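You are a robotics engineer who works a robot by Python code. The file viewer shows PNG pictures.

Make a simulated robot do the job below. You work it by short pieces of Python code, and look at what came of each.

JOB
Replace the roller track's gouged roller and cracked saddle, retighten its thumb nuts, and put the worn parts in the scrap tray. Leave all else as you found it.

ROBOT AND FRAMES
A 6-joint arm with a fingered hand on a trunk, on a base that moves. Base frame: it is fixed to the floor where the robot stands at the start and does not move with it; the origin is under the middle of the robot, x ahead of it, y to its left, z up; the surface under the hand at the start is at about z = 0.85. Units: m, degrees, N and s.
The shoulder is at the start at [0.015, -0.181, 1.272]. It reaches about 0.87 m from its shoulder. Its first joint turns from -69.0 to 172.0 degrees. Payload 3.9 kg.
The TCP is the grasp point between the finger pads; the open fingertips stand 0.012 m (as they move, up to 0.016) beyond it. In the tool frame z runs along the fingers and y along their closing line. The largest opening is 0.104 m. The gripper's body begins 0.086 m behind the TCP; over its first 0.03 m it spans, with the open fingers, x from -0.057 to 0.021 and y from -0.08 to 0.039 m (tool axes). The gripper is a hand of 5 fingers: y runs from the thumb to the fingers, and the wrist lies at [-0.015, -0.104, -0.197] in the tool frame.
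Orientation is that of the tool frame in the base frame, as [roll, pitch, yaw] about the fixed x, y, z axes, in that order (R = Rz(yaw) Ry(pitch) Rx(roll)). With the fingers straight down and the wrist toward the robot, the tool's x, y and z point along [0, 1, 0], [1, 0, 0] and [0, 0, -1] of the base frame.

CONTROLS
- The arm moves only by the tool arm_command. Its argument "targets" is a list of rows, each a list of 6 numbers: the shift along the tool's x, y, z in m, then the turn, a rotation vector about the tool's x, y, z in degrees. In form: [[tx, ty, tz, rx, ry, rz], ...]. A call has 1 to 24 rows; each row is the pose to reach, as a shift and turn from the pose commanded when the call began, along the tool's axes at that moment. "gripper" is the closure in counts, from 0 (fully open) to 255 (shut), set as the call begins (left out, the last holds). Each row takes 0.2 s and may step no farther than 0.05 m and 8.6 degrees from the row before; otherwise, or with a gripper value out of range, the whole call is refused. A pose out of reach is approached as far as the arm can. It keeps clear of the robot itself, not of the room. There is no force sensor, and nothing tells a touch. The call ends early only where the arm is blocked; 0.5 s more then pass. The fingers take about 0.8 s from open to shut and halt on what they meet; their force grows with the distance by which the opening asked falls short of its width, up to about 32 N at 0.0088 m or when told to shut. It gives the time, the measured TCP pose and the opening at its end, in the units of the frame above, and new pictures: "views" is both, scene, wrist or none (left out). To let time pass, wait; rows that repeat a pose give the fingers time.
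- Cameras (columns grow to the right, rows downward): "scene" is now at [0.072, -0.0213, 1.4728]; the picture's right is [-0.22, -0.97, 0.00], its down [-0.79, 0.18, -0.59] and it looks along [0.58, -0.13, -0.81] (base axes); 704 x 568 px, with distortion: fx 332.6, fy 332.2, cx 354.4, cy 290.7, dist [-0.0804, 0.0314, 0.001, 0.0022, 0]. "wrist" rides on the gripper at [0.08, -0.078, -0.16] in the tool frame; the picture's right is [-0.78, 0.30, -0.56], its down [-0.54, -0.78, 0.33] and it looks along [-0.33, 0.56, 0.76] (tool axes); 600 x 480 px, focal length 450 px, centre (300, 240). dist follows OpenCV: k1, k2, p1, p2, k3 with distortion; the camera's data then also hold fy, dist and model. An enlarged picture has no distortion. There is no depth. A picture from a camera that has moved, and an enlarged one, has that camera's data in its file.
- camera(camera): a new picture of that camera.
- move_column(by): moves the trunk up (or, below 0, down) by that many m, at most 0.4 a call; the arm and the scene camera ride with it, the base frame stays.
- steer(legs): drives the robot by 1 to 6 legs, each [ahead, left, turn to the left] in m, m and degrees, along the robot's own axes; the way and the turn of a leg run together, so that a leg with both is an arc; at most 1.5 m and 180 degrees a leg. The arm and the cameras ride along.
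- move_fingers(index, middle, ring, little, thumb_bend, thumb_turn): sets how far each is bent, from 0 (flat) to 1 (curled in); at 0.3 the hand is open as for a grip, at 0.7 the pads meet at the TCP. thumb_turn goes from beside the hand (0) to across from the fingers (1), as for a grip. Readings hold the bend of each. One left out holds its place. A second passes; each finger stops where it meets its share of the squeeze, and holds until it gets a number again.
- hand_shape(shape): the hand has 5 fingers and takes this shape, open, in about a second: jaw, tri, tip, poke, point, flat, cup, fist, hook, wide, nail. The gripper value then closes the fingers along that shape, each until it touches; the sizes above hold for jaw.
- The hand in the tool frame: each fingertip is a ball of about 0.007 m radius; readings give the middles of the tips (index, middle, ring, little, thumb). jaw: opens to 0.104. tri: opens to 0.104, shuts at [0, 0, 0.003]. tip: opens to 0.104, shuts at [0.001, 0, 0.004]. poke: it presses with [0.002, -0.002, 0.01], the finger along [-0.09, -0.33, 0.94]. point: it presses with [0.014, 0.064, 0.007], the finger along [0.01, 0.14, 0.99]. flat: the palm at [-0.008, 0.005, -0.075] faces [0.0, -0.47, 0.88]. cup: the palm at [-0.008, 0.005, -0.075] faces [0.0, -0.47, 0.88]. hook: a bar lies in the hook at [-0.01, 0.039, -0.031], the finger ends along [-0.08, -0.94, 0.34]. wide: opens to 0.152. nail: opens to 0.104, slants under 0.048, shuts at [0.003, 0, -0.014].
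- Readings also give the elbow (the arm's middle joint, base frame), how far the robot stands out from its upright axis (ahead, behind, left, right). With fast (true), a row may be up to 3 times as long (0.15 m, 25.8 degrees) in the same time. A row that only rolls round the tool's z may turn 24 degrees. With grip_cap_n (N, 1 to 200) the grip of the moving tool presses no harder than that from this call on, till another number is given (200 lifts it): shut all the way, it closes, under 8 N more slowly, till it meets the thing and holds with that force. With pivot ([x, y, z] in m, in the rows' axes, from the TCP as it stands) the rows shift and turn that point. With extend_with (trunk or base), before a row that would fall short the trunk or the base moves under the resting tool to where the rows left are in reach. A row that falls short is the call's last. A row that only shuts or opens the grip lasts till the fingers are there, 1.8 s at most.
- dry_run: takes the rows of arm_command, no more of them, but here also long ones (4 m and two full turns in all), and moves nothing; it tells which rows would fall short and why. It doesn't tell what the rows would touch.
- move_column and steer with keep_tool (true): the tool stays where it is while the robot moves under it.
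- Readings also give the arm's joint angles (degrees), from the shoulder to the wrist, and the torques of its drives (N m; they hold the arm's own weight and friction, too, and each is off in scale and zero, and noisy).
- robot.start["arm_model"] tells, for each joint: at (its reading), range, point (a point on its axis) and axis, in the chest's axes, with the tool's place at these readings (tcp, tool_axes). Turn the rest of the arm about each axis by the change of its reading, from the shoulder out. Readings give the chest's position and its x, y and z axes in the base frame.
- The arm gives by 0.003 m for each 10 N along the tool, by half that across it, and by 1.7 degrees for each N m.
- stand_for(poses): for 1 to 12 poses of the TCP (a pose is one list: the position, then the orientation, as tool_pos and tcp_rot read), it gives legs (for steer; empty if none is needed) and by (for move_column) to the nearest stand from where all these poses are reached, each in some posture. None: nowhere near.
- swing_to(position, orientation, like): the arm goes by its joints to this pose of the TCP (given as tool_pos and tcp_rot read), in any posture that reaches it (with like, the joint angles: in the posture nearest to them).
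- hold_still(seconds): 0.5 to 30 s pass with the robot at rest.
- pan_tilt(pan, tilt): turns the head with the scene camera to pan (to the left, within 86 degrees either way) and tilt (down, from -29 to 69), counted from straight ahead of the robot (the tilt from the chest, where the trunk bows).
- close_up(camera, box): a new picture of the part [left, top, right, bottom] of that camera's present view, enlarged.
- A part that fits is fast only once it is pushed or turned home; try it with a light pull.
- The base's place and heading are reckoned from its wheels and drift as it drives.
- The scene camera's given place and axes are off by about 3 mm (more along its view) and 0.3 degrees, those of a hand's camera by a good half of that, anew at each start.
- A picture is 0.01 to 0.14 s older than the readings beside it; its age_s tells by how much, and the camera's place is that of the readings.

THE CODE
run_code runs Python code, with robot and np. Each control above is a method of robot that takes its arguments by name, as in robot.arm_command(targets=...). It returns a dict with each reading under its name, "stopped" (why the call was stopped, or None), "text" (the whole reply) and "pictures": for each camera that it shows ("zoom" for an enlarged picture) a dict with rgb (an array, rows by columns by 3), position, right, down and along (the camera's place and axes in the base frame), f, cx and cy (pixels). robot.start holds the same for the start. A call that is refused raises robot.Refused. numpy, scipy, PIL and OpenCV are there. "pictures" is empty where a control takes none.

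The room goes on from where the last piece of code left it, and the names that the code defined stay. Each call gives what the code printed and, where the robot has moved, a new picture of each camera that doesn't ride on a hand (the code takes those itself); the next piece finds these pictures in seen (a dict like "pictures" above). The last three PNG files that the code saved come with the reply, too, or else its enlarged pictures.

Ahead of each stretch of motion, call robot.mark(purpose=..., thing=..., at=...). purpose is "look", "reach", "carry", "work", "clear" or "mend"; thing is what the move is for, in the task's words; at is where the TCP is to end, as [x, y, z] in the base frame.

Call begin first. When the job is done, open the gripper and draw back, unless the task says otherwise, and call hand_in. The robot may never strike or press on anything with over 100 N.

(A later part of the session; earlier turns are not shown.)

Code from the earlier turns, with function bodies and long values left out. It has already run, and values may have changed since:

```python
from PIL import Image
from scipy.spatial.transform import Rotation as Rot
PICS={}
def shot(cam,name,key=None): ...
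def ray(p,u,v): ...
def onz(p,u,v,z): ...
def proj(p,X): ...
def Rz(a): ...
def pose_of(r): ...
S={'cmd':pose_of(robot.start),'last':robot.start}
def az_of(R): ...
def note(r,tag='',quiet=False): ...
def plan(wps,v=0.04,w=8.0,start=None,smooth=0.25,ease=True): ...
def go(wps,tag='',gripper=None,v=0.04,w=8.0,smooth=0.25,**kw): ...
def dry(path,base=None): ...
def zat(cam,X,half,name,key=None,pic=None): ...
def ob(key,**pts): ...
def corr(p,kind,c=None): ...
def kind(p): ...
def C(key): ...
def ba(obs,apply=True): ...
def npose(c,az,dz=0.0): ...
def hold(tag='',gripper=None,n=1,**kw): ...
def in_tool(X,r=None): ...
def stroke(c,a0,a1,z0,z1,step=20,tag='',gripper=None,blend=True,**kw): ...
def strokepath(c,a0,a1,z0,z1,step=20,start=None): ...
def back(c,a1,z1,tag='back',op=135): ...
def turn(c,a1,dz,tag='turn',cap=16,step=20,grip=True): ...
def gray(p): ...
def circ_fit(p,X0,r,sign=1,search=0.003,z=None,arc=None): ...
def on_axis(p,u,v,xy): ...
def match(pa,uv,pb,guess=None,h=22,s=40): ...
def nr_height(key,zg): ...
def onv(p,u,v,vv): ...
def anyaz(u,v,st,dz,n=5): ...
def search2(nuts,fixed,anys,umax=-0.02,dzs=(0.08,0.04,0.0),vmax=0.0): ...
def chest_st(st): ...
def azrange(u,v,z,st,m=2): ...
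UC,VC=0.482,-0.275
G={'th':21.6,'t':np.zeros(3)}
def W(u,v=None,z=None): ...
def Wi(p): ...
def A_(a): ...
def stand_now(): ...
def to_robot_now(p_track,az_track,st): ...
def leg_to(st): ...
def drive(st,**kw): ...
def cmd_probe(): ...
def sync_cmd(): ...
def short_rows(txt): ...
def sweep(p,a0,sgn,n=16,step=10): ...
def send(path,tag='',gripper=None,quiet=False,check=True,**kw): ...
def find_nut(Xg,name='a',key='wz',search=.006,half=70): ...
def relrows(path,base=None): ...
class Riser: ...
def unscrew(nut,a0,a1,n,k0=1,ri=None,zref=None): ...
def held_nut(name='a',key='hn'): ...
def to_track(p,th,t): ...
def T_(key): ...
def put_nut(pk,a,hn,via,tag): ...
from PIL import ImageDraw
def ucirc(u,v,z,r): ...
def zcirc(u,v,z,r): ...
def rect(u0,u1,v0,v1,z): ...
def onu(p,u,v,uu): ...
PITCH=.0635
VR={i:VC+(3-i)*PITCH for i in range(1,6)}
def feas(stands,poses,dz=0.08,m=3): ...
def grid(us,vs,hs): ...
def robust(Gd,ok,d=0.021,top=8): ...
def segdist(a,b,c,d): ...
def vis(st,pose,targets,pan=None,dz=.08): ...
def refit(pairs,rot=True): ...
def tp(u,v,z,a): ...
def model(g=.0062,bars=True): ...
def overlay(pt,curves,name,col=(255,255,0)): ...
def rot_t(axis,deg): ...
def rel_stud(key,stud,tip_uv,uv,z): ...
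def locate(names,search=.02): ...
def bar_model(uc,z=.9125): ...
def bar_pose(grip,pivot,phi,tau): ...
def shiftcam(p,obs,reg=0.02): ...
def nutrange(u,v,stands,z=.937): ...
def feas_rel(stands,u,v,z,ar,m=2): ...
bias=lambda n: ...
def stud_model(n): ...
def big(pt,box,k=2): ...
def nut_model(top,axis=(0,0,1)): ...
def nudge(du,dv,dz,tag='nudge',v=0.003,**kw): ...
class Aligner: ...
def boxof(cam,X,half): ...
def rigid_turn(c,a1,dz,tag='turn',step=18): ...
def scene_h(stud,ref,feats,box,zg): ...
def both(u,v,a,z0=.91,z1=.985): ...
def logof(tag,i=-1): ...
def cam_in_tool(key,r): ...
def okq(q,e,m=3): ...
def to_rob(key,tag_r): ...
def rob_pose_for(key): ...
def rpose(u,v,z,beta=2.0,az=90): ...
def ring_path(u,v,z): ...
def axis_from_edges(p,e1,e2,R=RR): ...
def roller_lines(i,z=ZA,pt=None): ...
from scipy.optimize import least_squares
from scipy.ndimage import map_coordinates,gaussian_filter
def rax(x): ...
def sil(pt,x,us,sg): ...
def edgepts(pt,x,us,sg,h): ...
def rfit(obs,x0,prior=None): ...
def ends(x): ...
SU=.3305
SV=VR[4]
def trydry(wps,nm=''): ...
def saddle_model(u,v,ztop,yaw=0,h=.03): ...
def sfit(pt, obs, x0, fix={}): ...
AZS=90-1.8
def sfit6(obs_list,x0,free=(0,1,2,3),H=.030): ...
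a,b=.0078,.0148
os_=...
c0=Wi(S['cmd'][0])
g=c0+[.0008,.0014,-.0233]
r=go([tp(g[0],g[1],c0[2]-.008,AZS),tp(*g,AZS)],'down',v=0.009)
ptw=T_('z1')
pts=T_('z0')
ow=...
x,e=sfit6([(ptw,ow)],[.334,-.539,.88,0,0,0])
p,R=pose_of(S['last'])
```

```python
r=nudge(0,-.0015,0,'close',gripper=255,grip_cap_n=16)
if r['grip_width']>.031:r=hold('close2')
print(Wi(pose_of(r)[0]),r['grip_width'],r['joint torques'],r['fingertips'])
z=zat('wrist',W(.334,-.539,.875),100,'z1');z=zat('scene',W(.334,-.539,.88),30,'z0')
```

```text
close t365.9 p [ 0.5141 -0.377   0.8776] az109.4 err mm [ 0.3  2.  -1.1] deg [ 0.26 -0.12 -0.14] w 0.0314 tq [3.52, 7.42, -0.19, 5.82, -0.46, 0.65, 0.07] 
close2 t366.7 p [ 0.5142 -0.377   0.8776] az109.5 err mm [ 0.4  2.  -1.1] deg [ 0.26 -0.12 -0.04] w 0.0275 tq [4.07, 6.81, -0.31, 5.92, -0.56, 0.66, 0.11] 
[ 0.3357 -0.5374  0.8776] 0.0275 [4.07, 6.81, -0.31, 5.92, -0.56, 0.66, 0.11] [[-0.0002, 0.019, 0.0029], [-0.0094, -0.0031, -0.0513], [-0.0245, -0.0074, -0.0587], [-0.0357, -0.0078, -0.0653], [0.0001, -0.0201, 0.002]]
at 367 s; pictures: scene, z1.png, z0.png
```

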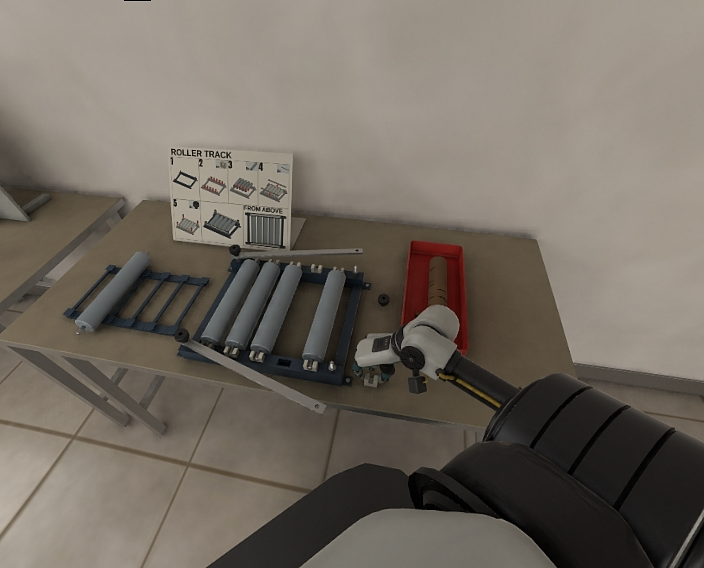

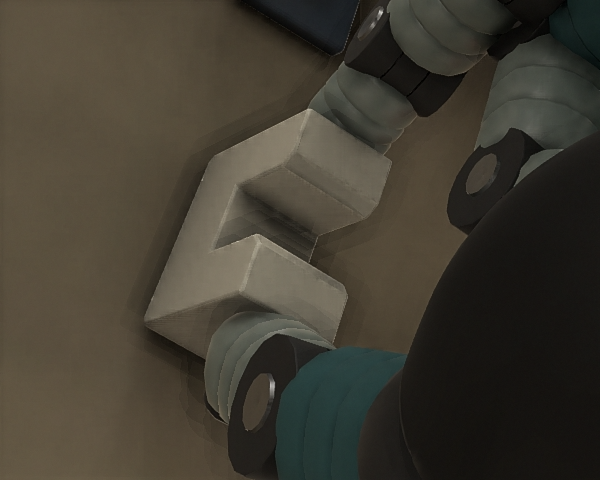

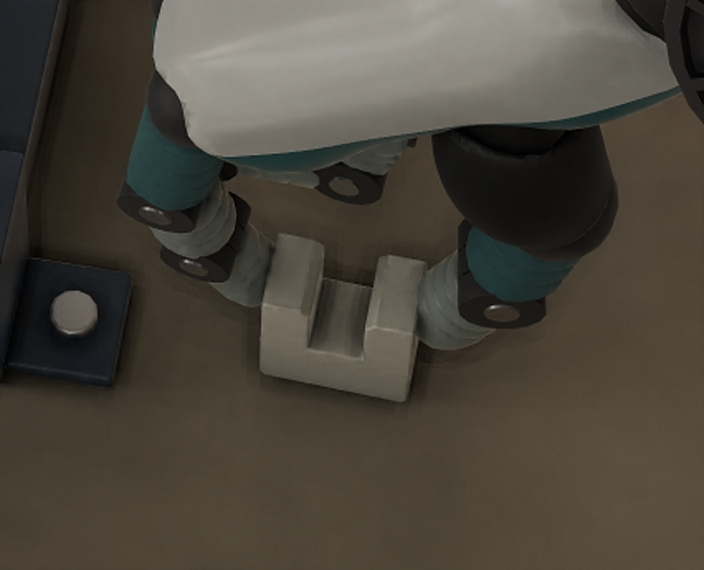

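```python
robot.mark(purpose='carry',thing='spare saddle',at=list(W(SU,SV,.904)))
c0=Wi(S['cmd'][0])
r=go([tp(c0[0],c0[1],.89,AZS)],'lift',v=0.008)
r=go([tp(c0[0],c0[1]+.003,.972,AZS),tp(SU-.0005,SV+.001,.972,90),tp(SU-.0005,SV+.002,.9235,90)],'topocket',v=0.028,smooth=.2)
print(Wi(pose_of(r)[0]),r['grip_width'],r['joint torques'],r['fingertips'])
z=zat('wrist',W(SU,SV,.903),80,'z1');z=zat('scene',W(SU,SV,.9),20,'z0')
```

```text
lift t367.8 p [ 0.5129 -0.3774  0.8891] az109.5 err mm [-0.9  1.6 -0.9] deg [ 0.35 -0.09 -0.04] w 0.0247 tq [3.38, 7.83, -0.42, 5.49, -0.47, 0.74, 0.1] 
topocket t371.5 p [ 0.4372 -0.1925  0.924 ] az111.2 err mm [ 1.5 -0.5  0.5] deg [ 0.15  0.17 -0.14] w 0.0246 tq [10.85, -0.66, -0.28, 6.95, -0.09, 0.52, 0.04] 
[ 0.3312 -0.3375  0.924 ] 0.0246 [10.85, -0.66, -0.28, 6.95, -0.09, 0.52, 0.04] [[-0.0004, 0.0179, 0.0043], [-0.009, -0.002, -0.0589], [-0.0266, -0.0052, -0.0647], [-0.0363, -0.0061, -0.0705], [-0.0002, -0.0201, 0.0027]]
at 372 s; pictures: scene, z1.png, z0.png
```

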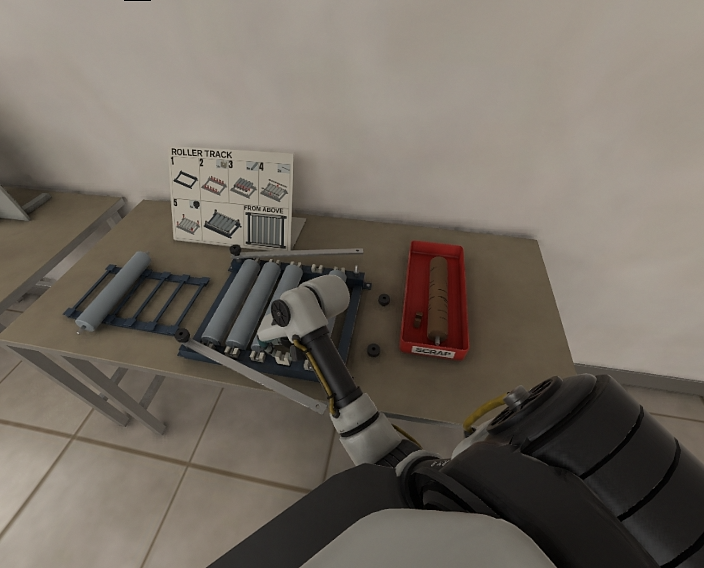

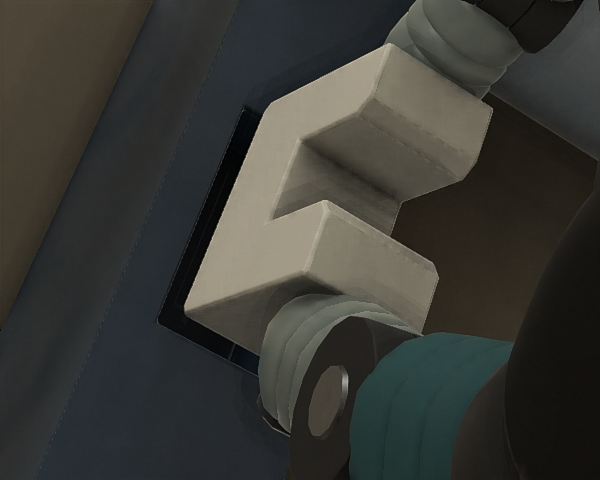

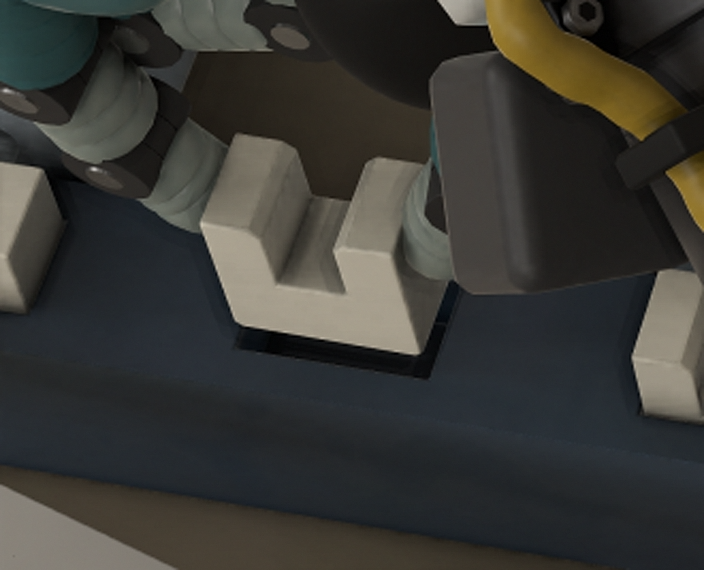

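```python
ptw=T_('z1');pts=T_('z0')
def Rx6(x):return Rot.from_euler('xyz',[x[4],x[5],x[3]],degrees=True).as_matrix()
def snap(pt,A,B,h=4,n=9,sig=.8,t0=.12,t1=.88):
    g=gaussian_filter(pt['rgb'].astype(float).mean(2),sig);A=np.array(A,float);B=np.array(B,float);t=(B-A)/np.linalg.norm(B-A);nn=np.array([-t[1],t[0]]);ss=np.arange(-h,h+.01,.1);out=[]
    for k in np.linspace(t0,t1,n):
        q=A+(B-A)*k;pr=np.mean([map_coordinates(g,[q[1]+ss*nn[1]+j*t[1],q[0]+ss*nn[0]+j*t[0]],order=3,mode='nearest') for j in range(-3,4)],0)
        gr=np.abs(np.gradient(pr));i=gr.argmax()
        if 0<i<len(ss)-1:out.append(q+ss[i]*nn)
    return np.array(out)
def pl_dist(pt,q,P0,P1):
    o,d=ray(pt,*q);n=np.cross(d,P1-P0);return (P0-o)@n/np.linalg.norm(n)*1e3
PKU,PKV=.0085,.0154
def pocket_fit(pt,edges):
    E=[(snap(pt,A,B,h=3),np.array(l0),np.array(l1)) for A,B,l0,l1 in edges]
    f=lambda y:np.array([pl_dist(pt,q,Rz(y[2])@l0+[y[0],y[1],.89],Rz(y[2])@l1+[y[0],y[1],.89]) for Q,l0,l1 in E for q in Q])
    s=least_squares(f,[SU,SV,0],x_scale=[1e-3,1e-3,1],loss='soft_l1',f_scale=.1);return s.x,np.abs(f(s.x)).mean()
NLp,NRp,FRp=(-PKU,PKV,0),(-PKU,-PKV,0),(PKU,-PKV,0)
pw_,e=pocket_fit(ptw,[((245,105),(157,322),NLp,NRp),((157,322),(255,375),NRp,FRp)]);print('pocket wrist',pw_,e)
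ps_,e=pocket_fit(pts,[((234,347),(429,379),NLp,NRp),((429,379),(461,283),NRp,FRp)]);print('pocket scene',ps_,e)
def shifted(pt,p):
    q=dict(pt);q['position']=np.array(pt['position'])+[SU-p[0],SV-p[1],0];return q
cw,cs=shifted(ptw,pw_),shifted(pts,ps_)
a,b=.0078,.0148
ow=[((-a,b,0),(388,43)),((a,b,0),(494,107)),((-a,-b,0),(305,271)),((-a,-b,-1),(183,313)),((-a,b,-1),(270,102))]
os_=[((-a,b,0),(200,224)),((a,b,0),(236,133)),((-a,b,-1),(237,324)),((-a,-b,-1),(421,356))]
for ol,nm in [([(cw,ow)],'w'),([(cw,ow),(cs,os_)],'both')]:
    x,e=sfit6(ol,[SU,SV,.925,0,0,0],free=(0,1,2,3,4,5));foot=x[:3]+Rx6(x)@[0,0,-.03];print(nm,x.round(4),'foot off mm',((foot-[SU,SV,.89])*1e3).round(2),e.round(1))
```

```text
pocket wrist [ 0.3291 -0.3369  0.0555] 0.005851196114305975
pocket scene [ 0.3312 -0.3383  0.0591] 0.023042553626601278
w [ 0.3301 -0.3387  0.9259 -0.2149  0.4949 -0.8571] foot off mm [0.09 0.09 5.92] [ 1.7 -1.  -0.8 -0.3 -0.8  1.   0.7 -0.8 -0.8  1.3]
both [ 0.3296 -0.3393  0.9269 -0.4543  0.3008 -0.9391] foot off mm [-0.39 -0.62  6.95] [ 1.6 -1.1 -0.3  0.4 -1.9  1.7 -1.1  1.  -1.5  2.3 -1.6 -1.  -2.3 -1.2 -3.  -0.7  0.9 -0.5]
at 372 s; pictures: none, as the robot has not moved
```

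```python
a,b,hb=.00785,.01485,-.02985
cNLt,cFLt,cNRt,cFRt=[np.array(p) for p in[(-a,b,-.00015),(a,b,-.00015),(-a,-b,-.00015),(a,-b,-.00015)]]
cNLb,cFLb,cNRb,cFRb=[np.array(p) for p in[(-a,b,hb),(a,b,hb),(-a,-b,hb),(a,-b,hb)]]
def edge_fit(sets,x0,prior=None):
    E=[(pt,snap(pt,A,B,h=4),l0,l1) for pt,eds in sets for A,B,l0,l1 in eds]
    def f(x):
        R=Rx6(x);o=[pl_dist(pt,q,R@l0+x[:3],R@l1+x[:3]) for pt,Q,l0,l1 in E for q in Q]
        return np.r_[o,(prior(x) if prior else [])]
    s=least_squares(f,x0,x_scale=[1e-3]*3+[1]*3,loss='soft_l1',f_scale=.1);x=s.x;foot=x[:3]+Rx6(x)@[0,0,-.03]
    print(x.round(4),'foot off mm',((foot-[SU,SV,.89])*1e3).round(2),'res',np.abs(f(x)).mean().round(3));return x
ew=[((270,102),(183,313),cNLb,cNRb),((270,102),(388,43),cNLb,cNLt),((388,43),(494,107),cNLt,cFLt),((183,313),(260,355),cNRb,cFRb),((494,107),(475,160),cFLt,cFRt),((439,280),(424,330),cFLt,cFRt)]
es=[((237,324),(421,356),cNLb,cNRb),((200,224),(237,324),cNLt,cNLb),((200,224),(236,133),cNLt,cFLt),((421,356),(448,285),cNRb,cFRb),((236,133),(278,141),cFLt,cFRt),((375,157),(420,163),cFLt,cFRt)]
x0=np.array([SU,SV,.926,0,0,0])
xw=edge_fit([(cw,ew)],x0);xs=edge_fit([(cs,es)],x0);xb=edge_fit([(cw,ew),(cs,es)],x0)
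```

```text
[ 0.3299 -0.339   0.9266 -0.6114 -0.1272 -0.0003] foot off mm [-0.57 -0.59  6.63] res 0.013
[ 0.3327 -0.3373  0.9214 -0.8083 -0.3567 -0.123 ] foot off mm [2.29 1.01 1.39] res 0.018
[ 0.3294 -0.3396  0.9274 -0.4093  0.6183 -0.5896] foot off mm [-0.76 -0.79  7.36] res 0.057
at 372 s; pictures: none, as the robot has not moved
```

```python
c0=Wi(S['cmd'][0]);g=c0+[.0006,.0006,-.0056]
r=go([tp(*g,90.5)],'mouth',v=0.003)
print(Wi(pose_of(r)[0]),r['grip_width'],r['joint torques'])
z=zat('wrist',W(SU,SV,.903),80,'z1');z=zat('scene',W(SU,SV,.9),20,'z0')
```

```text
mouth t372.5 p [ 0.4355 -0.1915  0.9179] az111.6 err mm [-0.6 -0.3  0. ] deg [ 0.15  0.17 -0.24] w 0.0246 tq [11.02, -1.65, -0.53, 6.75, -0.27, 0.66, 0.03] 
[ 0.3299 -0.336   0.9179] 0.0246 [11.02, -1.65, -0.53, 6.75, -0.27, 0.66, 0.03]
at 373 s; pictures: scene, z1.png, z0.png
```

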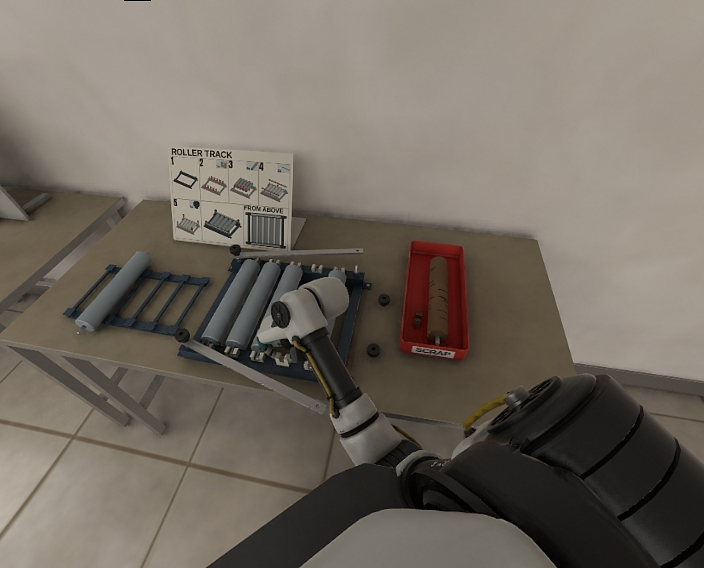

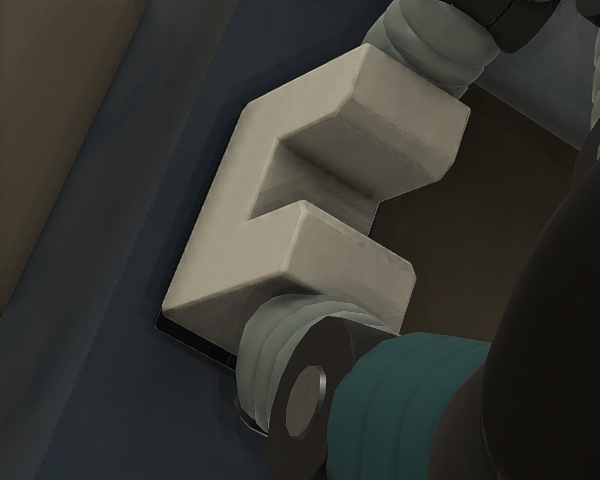

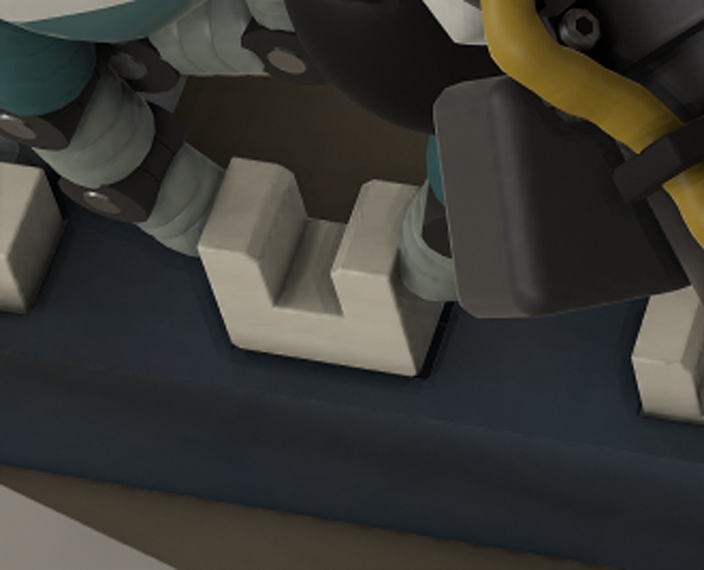

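```python
ptw=T_('z1');pts=T_('z0')
def show_edges(pt,E,name,box=None,k=3):
    im=Image.fromarray(pt['rgb']);x0,y0,x1,y1=box;im=im.crop(box).resize(((x1-x0)*k,(y1-y0)*k),Image.BICUBIC);im=Image.fromarray((np.clip(np.array(im)/255.,0,1)**.55*255).astype(np.uint8));d=ImageDraw.Draw(im)
    for Q in E:
        for q in Q:
            u,v=(q[0]-x0+.5)*k,(q[1]-y0+.5)*k;d.ellipse([u-1,v-1,u+1,v+1],fill=(255,0,0))
    im.save(name+'.png')
pw_,e=pocket_fit(ptw,[((240,113),(154,324),NLp,NRp),((154,324),(232,369),NRp,FRp)]);print('pocket wrist',pw_,e)
show_edges(ptw,[snap(ptw,(240,113),(154,324),h=3),snap(ptw,(154,324),(232,369),h=3)],'o0',(130,80,330,400))
cw,cs=shifted(ptw,pw_),shifted(pts,ps_)
ew=[((246,102),(161,312),cNLb,cNRb),((246,102),(365,43),cNLb,cNLt),((365,43),(471,107),cNLt,cFLt),((161,312),(236,355),cNRb,cFRb),((471,107),(452,160),cFLt,cFRt),((416,280),(401,330),cFLt,cFRt)]
es=[((233,345),(416,377),cNLb,cNRb),((198,247),(233,345),cNLt,cNLb),((198,247),(232,157),cNLt,cFLt),((416,377),(442,305),cNRb,cFRb),((232,157),(274,164),cFLt,cFRt),((371,180),(418,186),cFLt,cFRt)]
xw=edge_fit([(cw,ew)],x0);xs=edge_fit([(cs,es)],x0,prior=lambda x:[(x[2]-.9205)*3e3]);xb=edge_fit([(cw,ew),(cs,es)],x0)
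show_edges(pts,[],'o1',(190,230,470,400))
```

```text
pocket wrist [ 0.3295 -0.3375 -0.0174] 0.008028904061134084
[ 0.3296 -0.3376  0.9206 -0.084  -0.1412 -0.0088] foot off mm [-0.91  0.82  0.56] res 0.014
[ 0.3293 -0.3379  0.9205  0.0288  0.5107 -0.7637] foot off mm [-0.83  0.85  0.5 ] res 0.042
[ 0.3292 -0.338   0.9209 -0.068   0.432  -0.4646] foot off mm [-1.03  0.73  0.91] res 0.079
at 373 s; pictures: o0.png, o1.png
```

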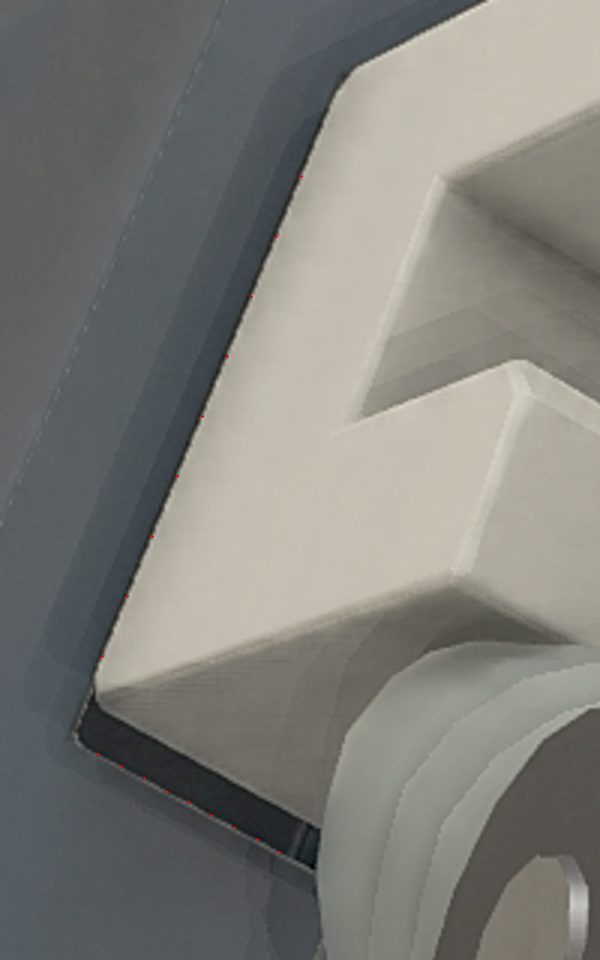

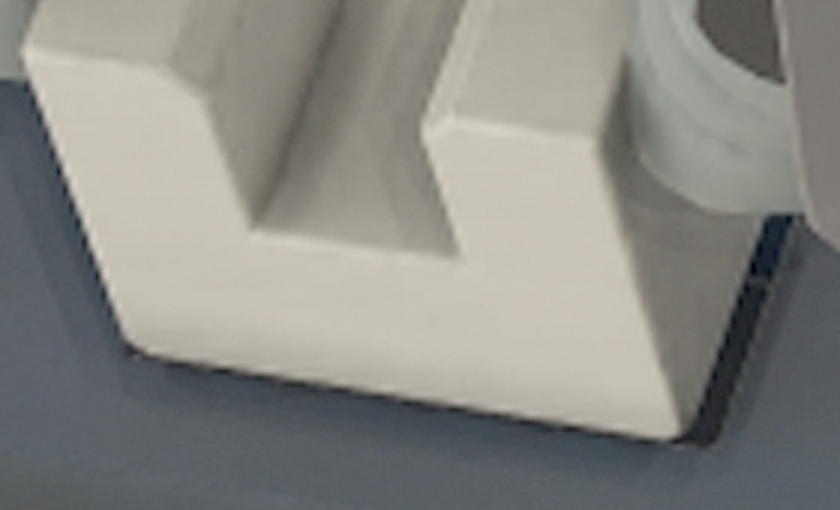

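```python
robot.mark(purpose='work',thing='spare saddle',at=list(W(SU,SV,.9035)))
c0=Wi(S['cmd'][0]);g=c0+[.0009,-.0008,0]
r=send([tp(*(g+[0,0,-.0002]),90.5),tp(*(g+[0,0,-.0007]),90.5),tp(*(g+[0,0,-.002]),90.5)],'ease')
print(Wi(pose_of(r)[0]),r['grip_width'],r['joint torques'])
z=zat('wrist',W(SU,SV,.903),80,'z1');z=zat('scene',W(SU,SV,.9),20,'z0')
```

```text
ease t373.6 p [ 0.4379 -0.1901  0.9167] az111.6 err mm [0.7 1.5 0.8] deg [ 0.15  0.17 -0.24] w 0.0246 tq [10.61, -0.2, -0.44, 6.42, -0.31, 0.46, 0.08] 
[ 0.3327 -0.3356  0.9167] 0.0246 [10.61, -0.2, -0.44, 6.42, -0.31, 0.46, 0.08]
at 374 s; pictures: scene, z1.png, z0.png
```

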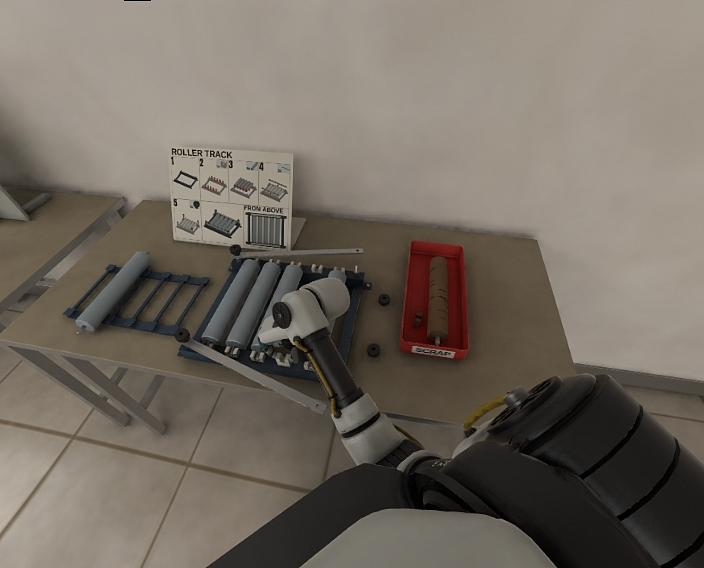

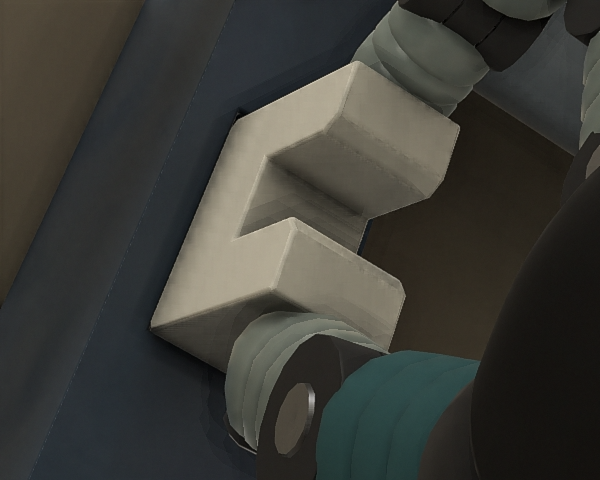

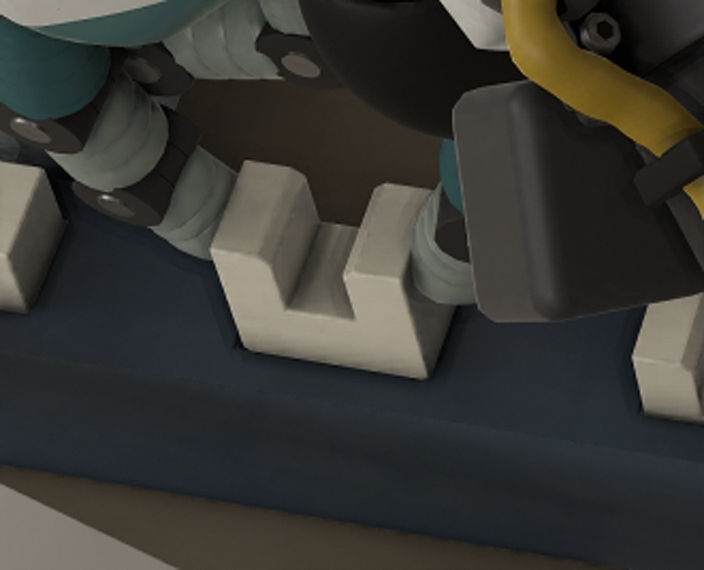

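```python
pts=T_('z0');cs=shifted(pts,ps_)
es=[((211,252),(245,347),cNLt,cNLb),((211,252),(245,160),cNLt,cFLt),((245,160),(287,168),cFLt,cFRt),((384,183),(431,189),cFLt,cFRt),((403,277),(429,377),cNRt,cNRb)]
for zz in(.9185,.919,.9195,.920):xs=edge_fit([(cs,es)],x0,prior=lambda x:[(x[2]-zz)*3e3,x[4]*.3,x[5]*.3])
show_edges(pts,[],'o1',(190,230,470,400));show_edges(T_('z1'),[],'o0',(130,80,330,400))
```

```text
[ 0.3302 -0.3391  0.9185 -0.8436 -0.5383  0.2821] foot off mm [-0.46 -0.83 -1.5 ] res 0.062
[ 0.3299 -0.3392  0.919  -0.8793 -0.5835  0.2998] foot off mm [-0.75 -1.03 -1.  ] res 0.065
[ 0.3296 -0.3394  0.9195 -0.915  -0.6299  0.3181] foot off mm [-1.04 -1.24 -0.5 ] res 0.068
[ 0.3294 -0.3396  0.92   -0.9507 -0.6775  0.337 ] foot off mm [-1.32 -1.44  0.  ] res 0.07
at 374 s; pictures: o1.png, o0.png
```

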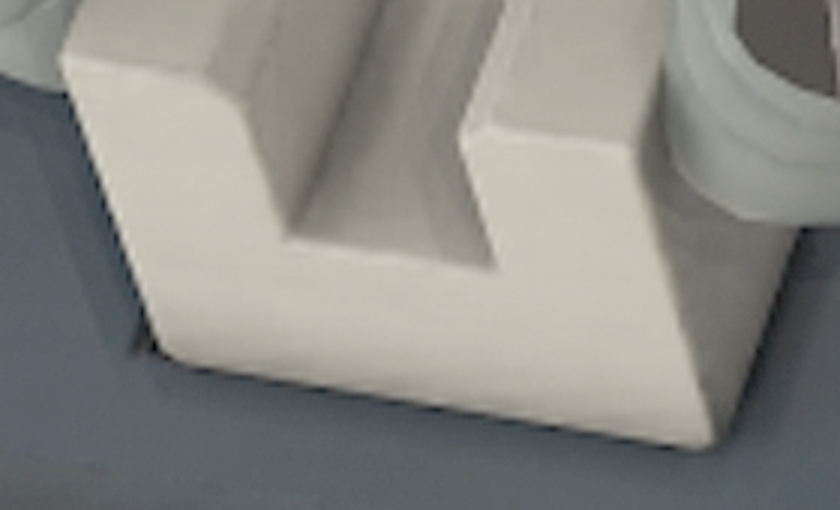

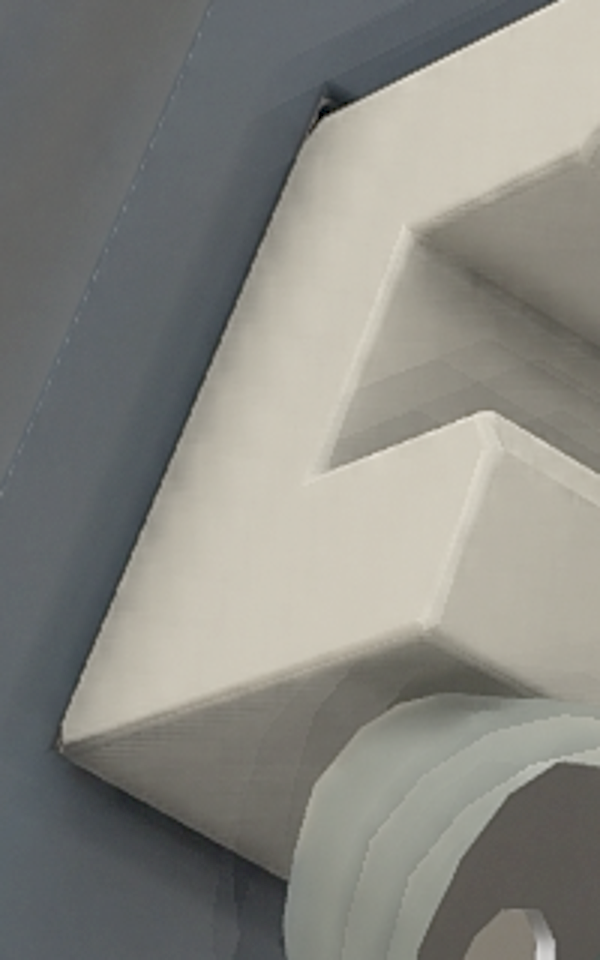

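```python
c0=Wi(S['cmd'][0]);g=c0+[.0007,.0007,0]
r=send([tp(*(g+[0,0,0]),90.9),tp(*(g+[0,0,-.0008]),90.9),tp(*(g+[0,0,-.003]),90.9)],'ease')
print(Wi(pose_of(r)[0]),r['grip_width'],r['joint torques'])
z=zat('wrist',W(SU,SV,.903),80,'z1');z=zat('scene',W(SU,SV,.9),20,'z0')
```

```text
ease t374.5 p [ 0.4367 -0.1907  0.9122] az112.0 err mm [-0.9 -0.  -0.7] deg [ 0.11  0.26 -0.24] w 0.0246 tq [10.72, -0.06, -0.38, 6.6, -0.09, 0.61, 0.04] 
[ 0.3314 -0.3357  0.9122] 0.0246 [10.72, -0.06, -0.38, 6.6, -0.09, 0.61, 0.04]
at 375 s; pictures: scene, z1.png, z0.png
```

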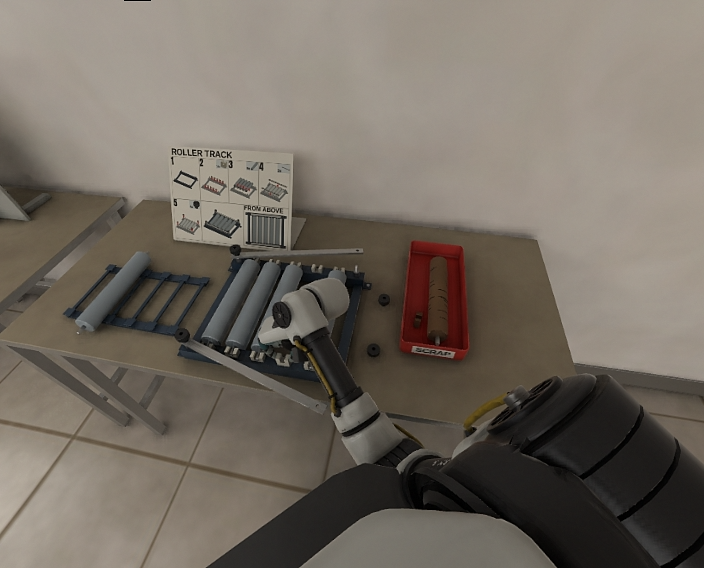

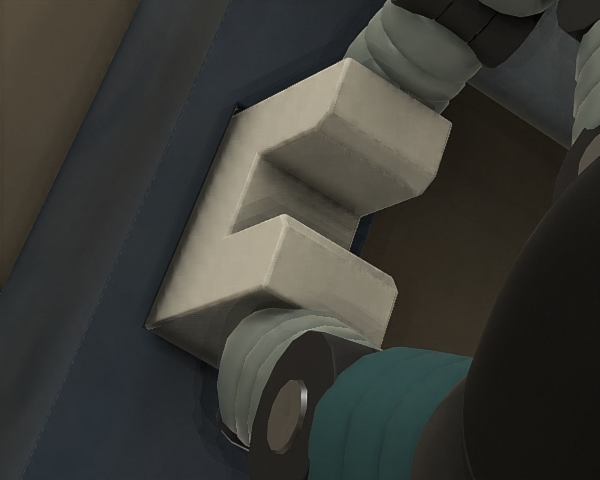

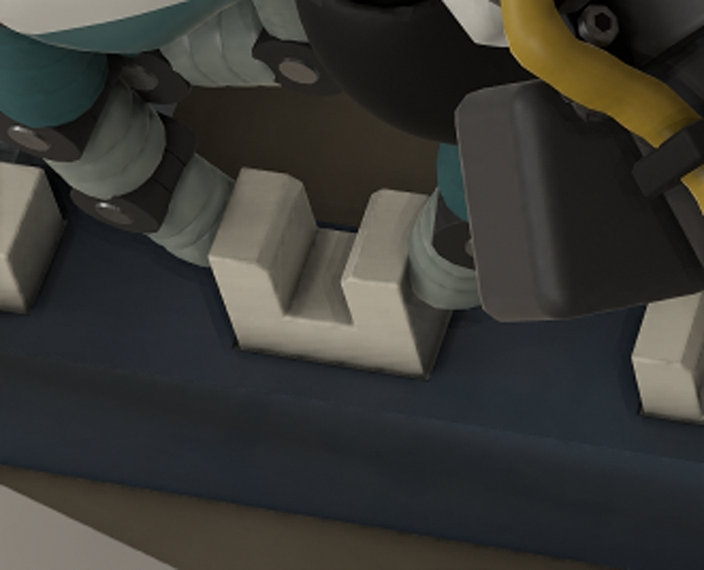

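```python
c0=Wi(S['cmd'][0])
r=go([tp(*(c0+[0,0,-.0128]),90.9)],'press',v=0.003,gripper=255,grip_cap_n=24)
print(Wi(pose_of(r)[0]),r['grip_width'],r['joint torques'])
z=zat('wrist',W(SU,SV,.903),80,'z1');z=zat('scene',W(SU,SV,.9),30,'z0')
pts=T_('z0');overlay(pts,saddle_model(ps_[0],ps_[1],.906,0,.016)+saddle_model(ps_[0],ps_[1]+PITCH,.906,0,.016)+saddle_model(ps_[0],ps_[1]-PITCH,.906,0,.016),'o0')
```

```text
press t375.9 p [ 0.4379 -0.1902  0.9018] az112.1 err mm [0.3 0.5 1.7] deg [ 0.46  0.19 -0.14] w 0.0228 tq [9.06, -0.49, -0.43, 5.1, -0.16, 0.38, -0.03] 
[ 0.3327 -0.3356  0.9018] 0.0228 [9.06, -0.49, -0.43, 5.1, -0.16, 0.38, -0.03]
at 376 s; pictures: scene, z1.png, z0.png, o0.png
```

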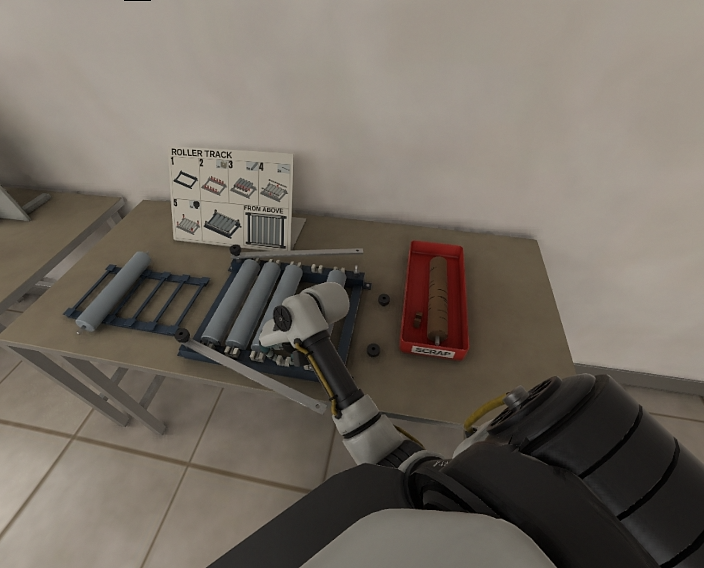

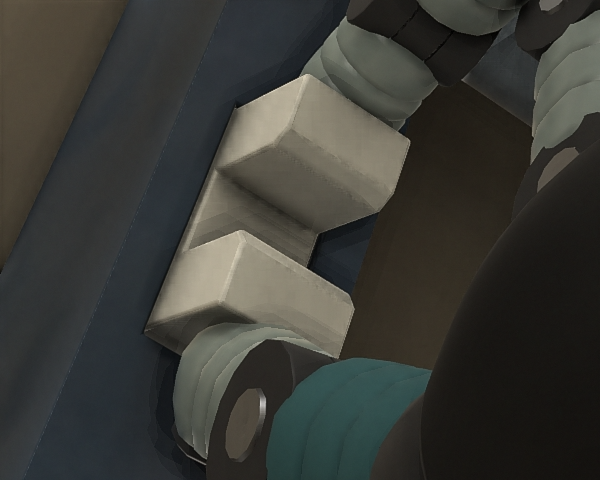

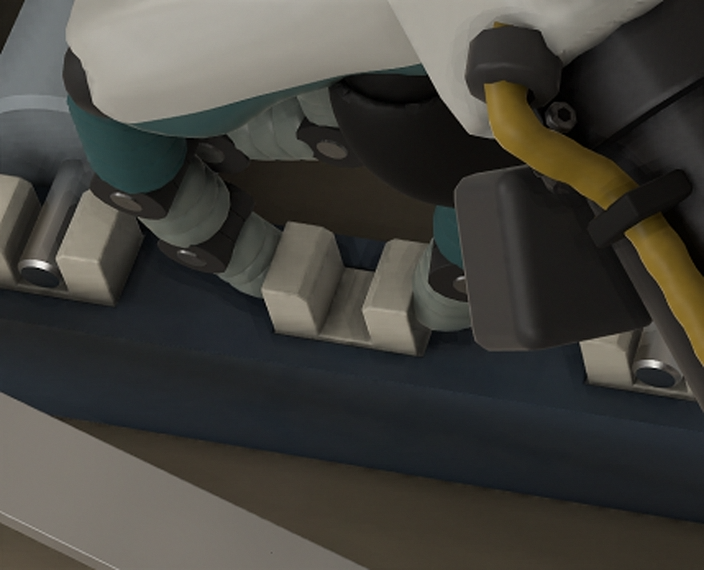

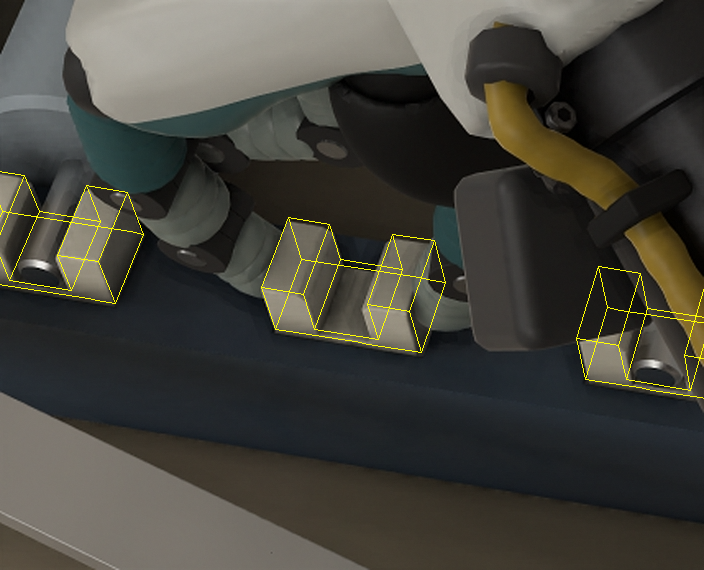

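```python
def top_h(key,pk,tops):
    pt=PICS[key];pt=C(key);pt=to_track(pt,G['th'],G['t'])
    # pocket corners fix camera x,y,z; saddle top corners give height
    def res(y):
        q=dict(pt);q['position']=np.array(pt['position'])+y[:3]
        o=[proj(q,np.array(l)+[SU,SV,.89])-px for l,px in pk]+[proj(q,np.array(l)+[SU+y[3],SV+y[4],y[5]])-px for l,px in tops]
        return np.r_[np.concatenate(o),y[2]*500,y[3]*3000,y[4]*3000]
    s=least_squares(res,[0,0,0,0,0,.906],x_scale=1e-3);print(key,(s.x*1e3).round(2),np.abs(s.fun).max().round(1))
a,b=.0078,.0148
top_h('z1',[(NLp,(235,106)),(NRp,(143,333))],[((-a,b,0),(309,74)),((a,b,0),(412,140)),((-a,-b,0),(224,299))])
top_h('sad_open',[(NLp,(233,133)),(NRp,(165,314)),(FRp,(258,365))],[((-a,b,0),(292,112)),((a,b,0),(372,165)),((-a,-b,0),(226,295)),((a,-b,0),(315,347))])
```

```text
z1 [  0.34  -1.63   1.6   -0.15   0.57 906.58] 1.7
sad_open [  1.23  -1.32   1.03   0.06  -0.13 905.68] 1.0
at 376 s; pictures: none, as the robot has not moved
```

```python
PICS['before']=PICS['z0'];c0=Wi(S['cmd'][0])
r=go([tp(*(c0+[0,0,-.004]),90.9)],'press',v=0.002,gripper=255,grip_cap_n=30)
print(Wi(pose_of(r)[0]),r['grip_width'],r['joint torques'])
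z=zat('wrist',W(SU,SV,.903),80,'z1');z=zat('scene',W(SU,SV,.9),30,'z0')
A_b=PICS['before']['rgb'];A_n=PICS['z0']['rgb']
Image.fromarray(np.concatenate([np.array(Image.fromarray(A[200:380,230:450]).resize((660,540),Image.BICUBIC)) for A in(A_b,A_n)],1)).save('o0.png')
```

```text
press t376.8 p [ 0.4366 -0.1903  0.9027] az112.0 err mm [-1.   0.4  6.6] deg [ 0.59  0.13 -0.24] w 0.0223 tq [7.33, -0.91, -0.31, 3.41, 0.02, 0.53, -0.1] 
[ 0.3314 -0.3353  0.9027] 0.0223 [7.33, -0.91, -0.31, 3.41, 0.02, 0.53, -0.1]
at 377 s; pictures: scene, z1.png, z0.png, o0.png
```

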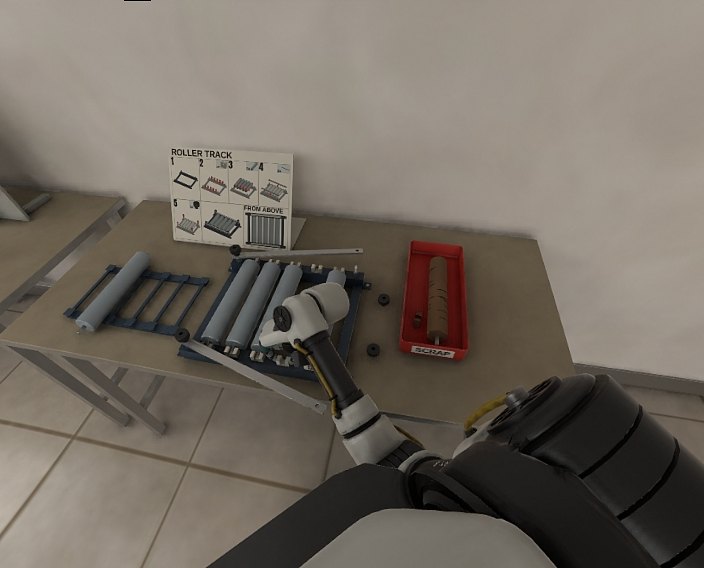

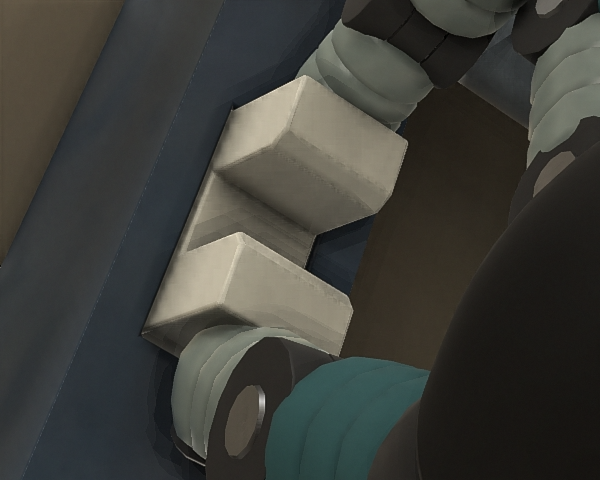

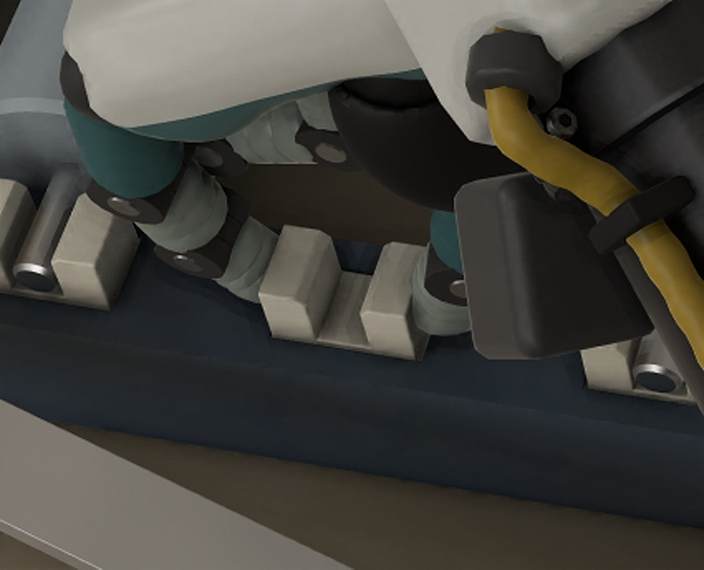

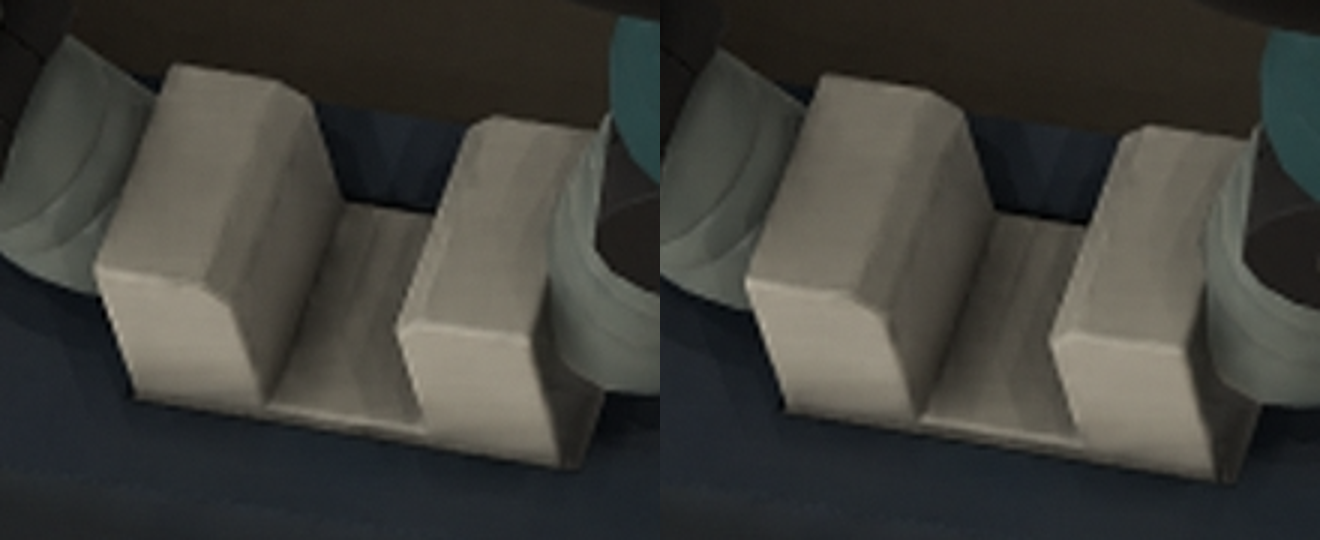

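```python
pts=T_('z0')
for nm,px,z_ in [('NLtop',(259,293),.9065),('FLtop',(285,225),.9065),('NRtop',(405,316),.9065),('NLb',(272,337),.89),('NRb',(419,360),.89),('s3 NR top',(97,264),.9065),('s3 FR top',(126,197),.9065),('s3 NRb',(112,310),.89)]:
    print('s',nm,onz(pts,*px,z_))
print('old: NLtop .3231 -.3241 FLtop .3381 -.3241 NRtop .3236 -.3535 NLb .3233 -.3229 NRb .3230 -.3534')
```

```text
s NLtop [ 0.3229 -0.3235  0.9065]
s FLtop [ 0.3382 -0.3235  0.9065]
s NRtop [ 0.323  -0.3528  0.9065]
s NLb [ 0.3227 -0.3232  0.89  ]
s NRb [ 0.3228 -0.3531  0.89  ]
s s3 NR top [ 0.3236 -0.2904  0.9065]
s s3 FR top [ 0.3389 -0.2906  0.9065]
s s3 NRb [ 0.3229 -0.2901  0.89  ]
old: NLtop .3231 -.3241 FLtop .3381 -.3241 NRtop .3236 -.3535 NLb .3233 -.3229 NRb .3230 -.3534
at 377 s; pictures: none, as the robot has not moved
```

```python
robot.mark(purpose='clear',thing='spare saddle',at=list(W(SU,SV,.955)))
c0=Wi(S['cmd'][0])
r=send([tp(*(c0+[0,0,.004]),90.9),tp(*(c0+[0,0,.006]),90.9)],'ease')
r=hold('open',gripper=145)
r=go([tp(c0[0],c0[1],.93,90.5),tp(c0[0]+.02,c0[1]+.01,.96,90)],'up',v=0.02)
z=zat('scene',W(SU,SV,.9),30,'z0')
robot.mark(purpose='reach',thing='roller that lay on the cracked saddle',at=list(W(UC,VR[2],.905)))
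r=robot.hand_shape(shape='tri');note(r,'shape')
r=go([rpose(UC-.01,VR[2]-.01,.958,2),rpose(UC,VR[2]-.001,.936,2)],'over',gripper=140,v=0.03)
print(Wi(pose_of(r)[0]),r['grip_width'],r['fingertips'])
pw=shot('wrist','w0');z=zat('scene',W(.41,VR[2],.91),60,'z2')
overlay(T_('w0'),roller_lines(2,pt=T_('w0'))+roller_lines(1,pt=T_('w0'))+roller_lines(3,pt=T_('w0')),'o0')
```

```text
ease t377.4 p [ 0.4377 -0.1895  0.9046] az112.1 err mm [0.1 1.2 2.5] deg [ 0.2   0.3  -0.14] w 0.0219 tq [10.77, -1.49, -0.41, 6.38, -0.16, 0.47, 0.08] 
open t378.8 p [ 0.4363 -0.19    0.9019] az112.1 err mm [-1.3  0.7 -0.2] deg [ 0.11  0.26 -0.14] w 0.0454 tq [11.14, -0.67, -0.16, 6.75, -0.15, 0.62, 0.06] 
up t380.3 p [ 0.4521 -0.1738  0.959 ] az111.5 err mm [-0.5  0.3 -1. ] deg [0.21 0.3  0.16] w 0.0456 tq [12.05, -0.73, -0.3, 6.56, -0.18, 0.7, 0.01] 
shape t381.2 p [ 0.4519 -0.1733  0.9595] az111.6 err mm [-0.7  0.8 -0.5] deg [0.21 0.3  0.26] w 0.0967 tq [12.39, -0.67, -0.43, 6.67, -0.09, 0.63, 0.06] 
over t383.5 p [ 0.5326 -0.02    0.9364] az111.4 err mm [0.4 1.1 0.4] deg [ 0.04 -0.09  0.06] w 0.046 tq [19.56, -0.85, -0.36, 7.3, -0.24, 0.64, 0.09] 
[ 0.4828 -0.2116  0.9364] 0.046 [[0.0084, 0.0308, 0.0042], [-0.0089, 0.0302, 0.0034], [-0.0243, -0.0072, -0.0553], [-0.0374, -0.0086, -0.0616], [-0.0006, -0.0323, 0.0036]]
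at 384 s; pictures: scene, w0.png, z2.png, o0.png
```

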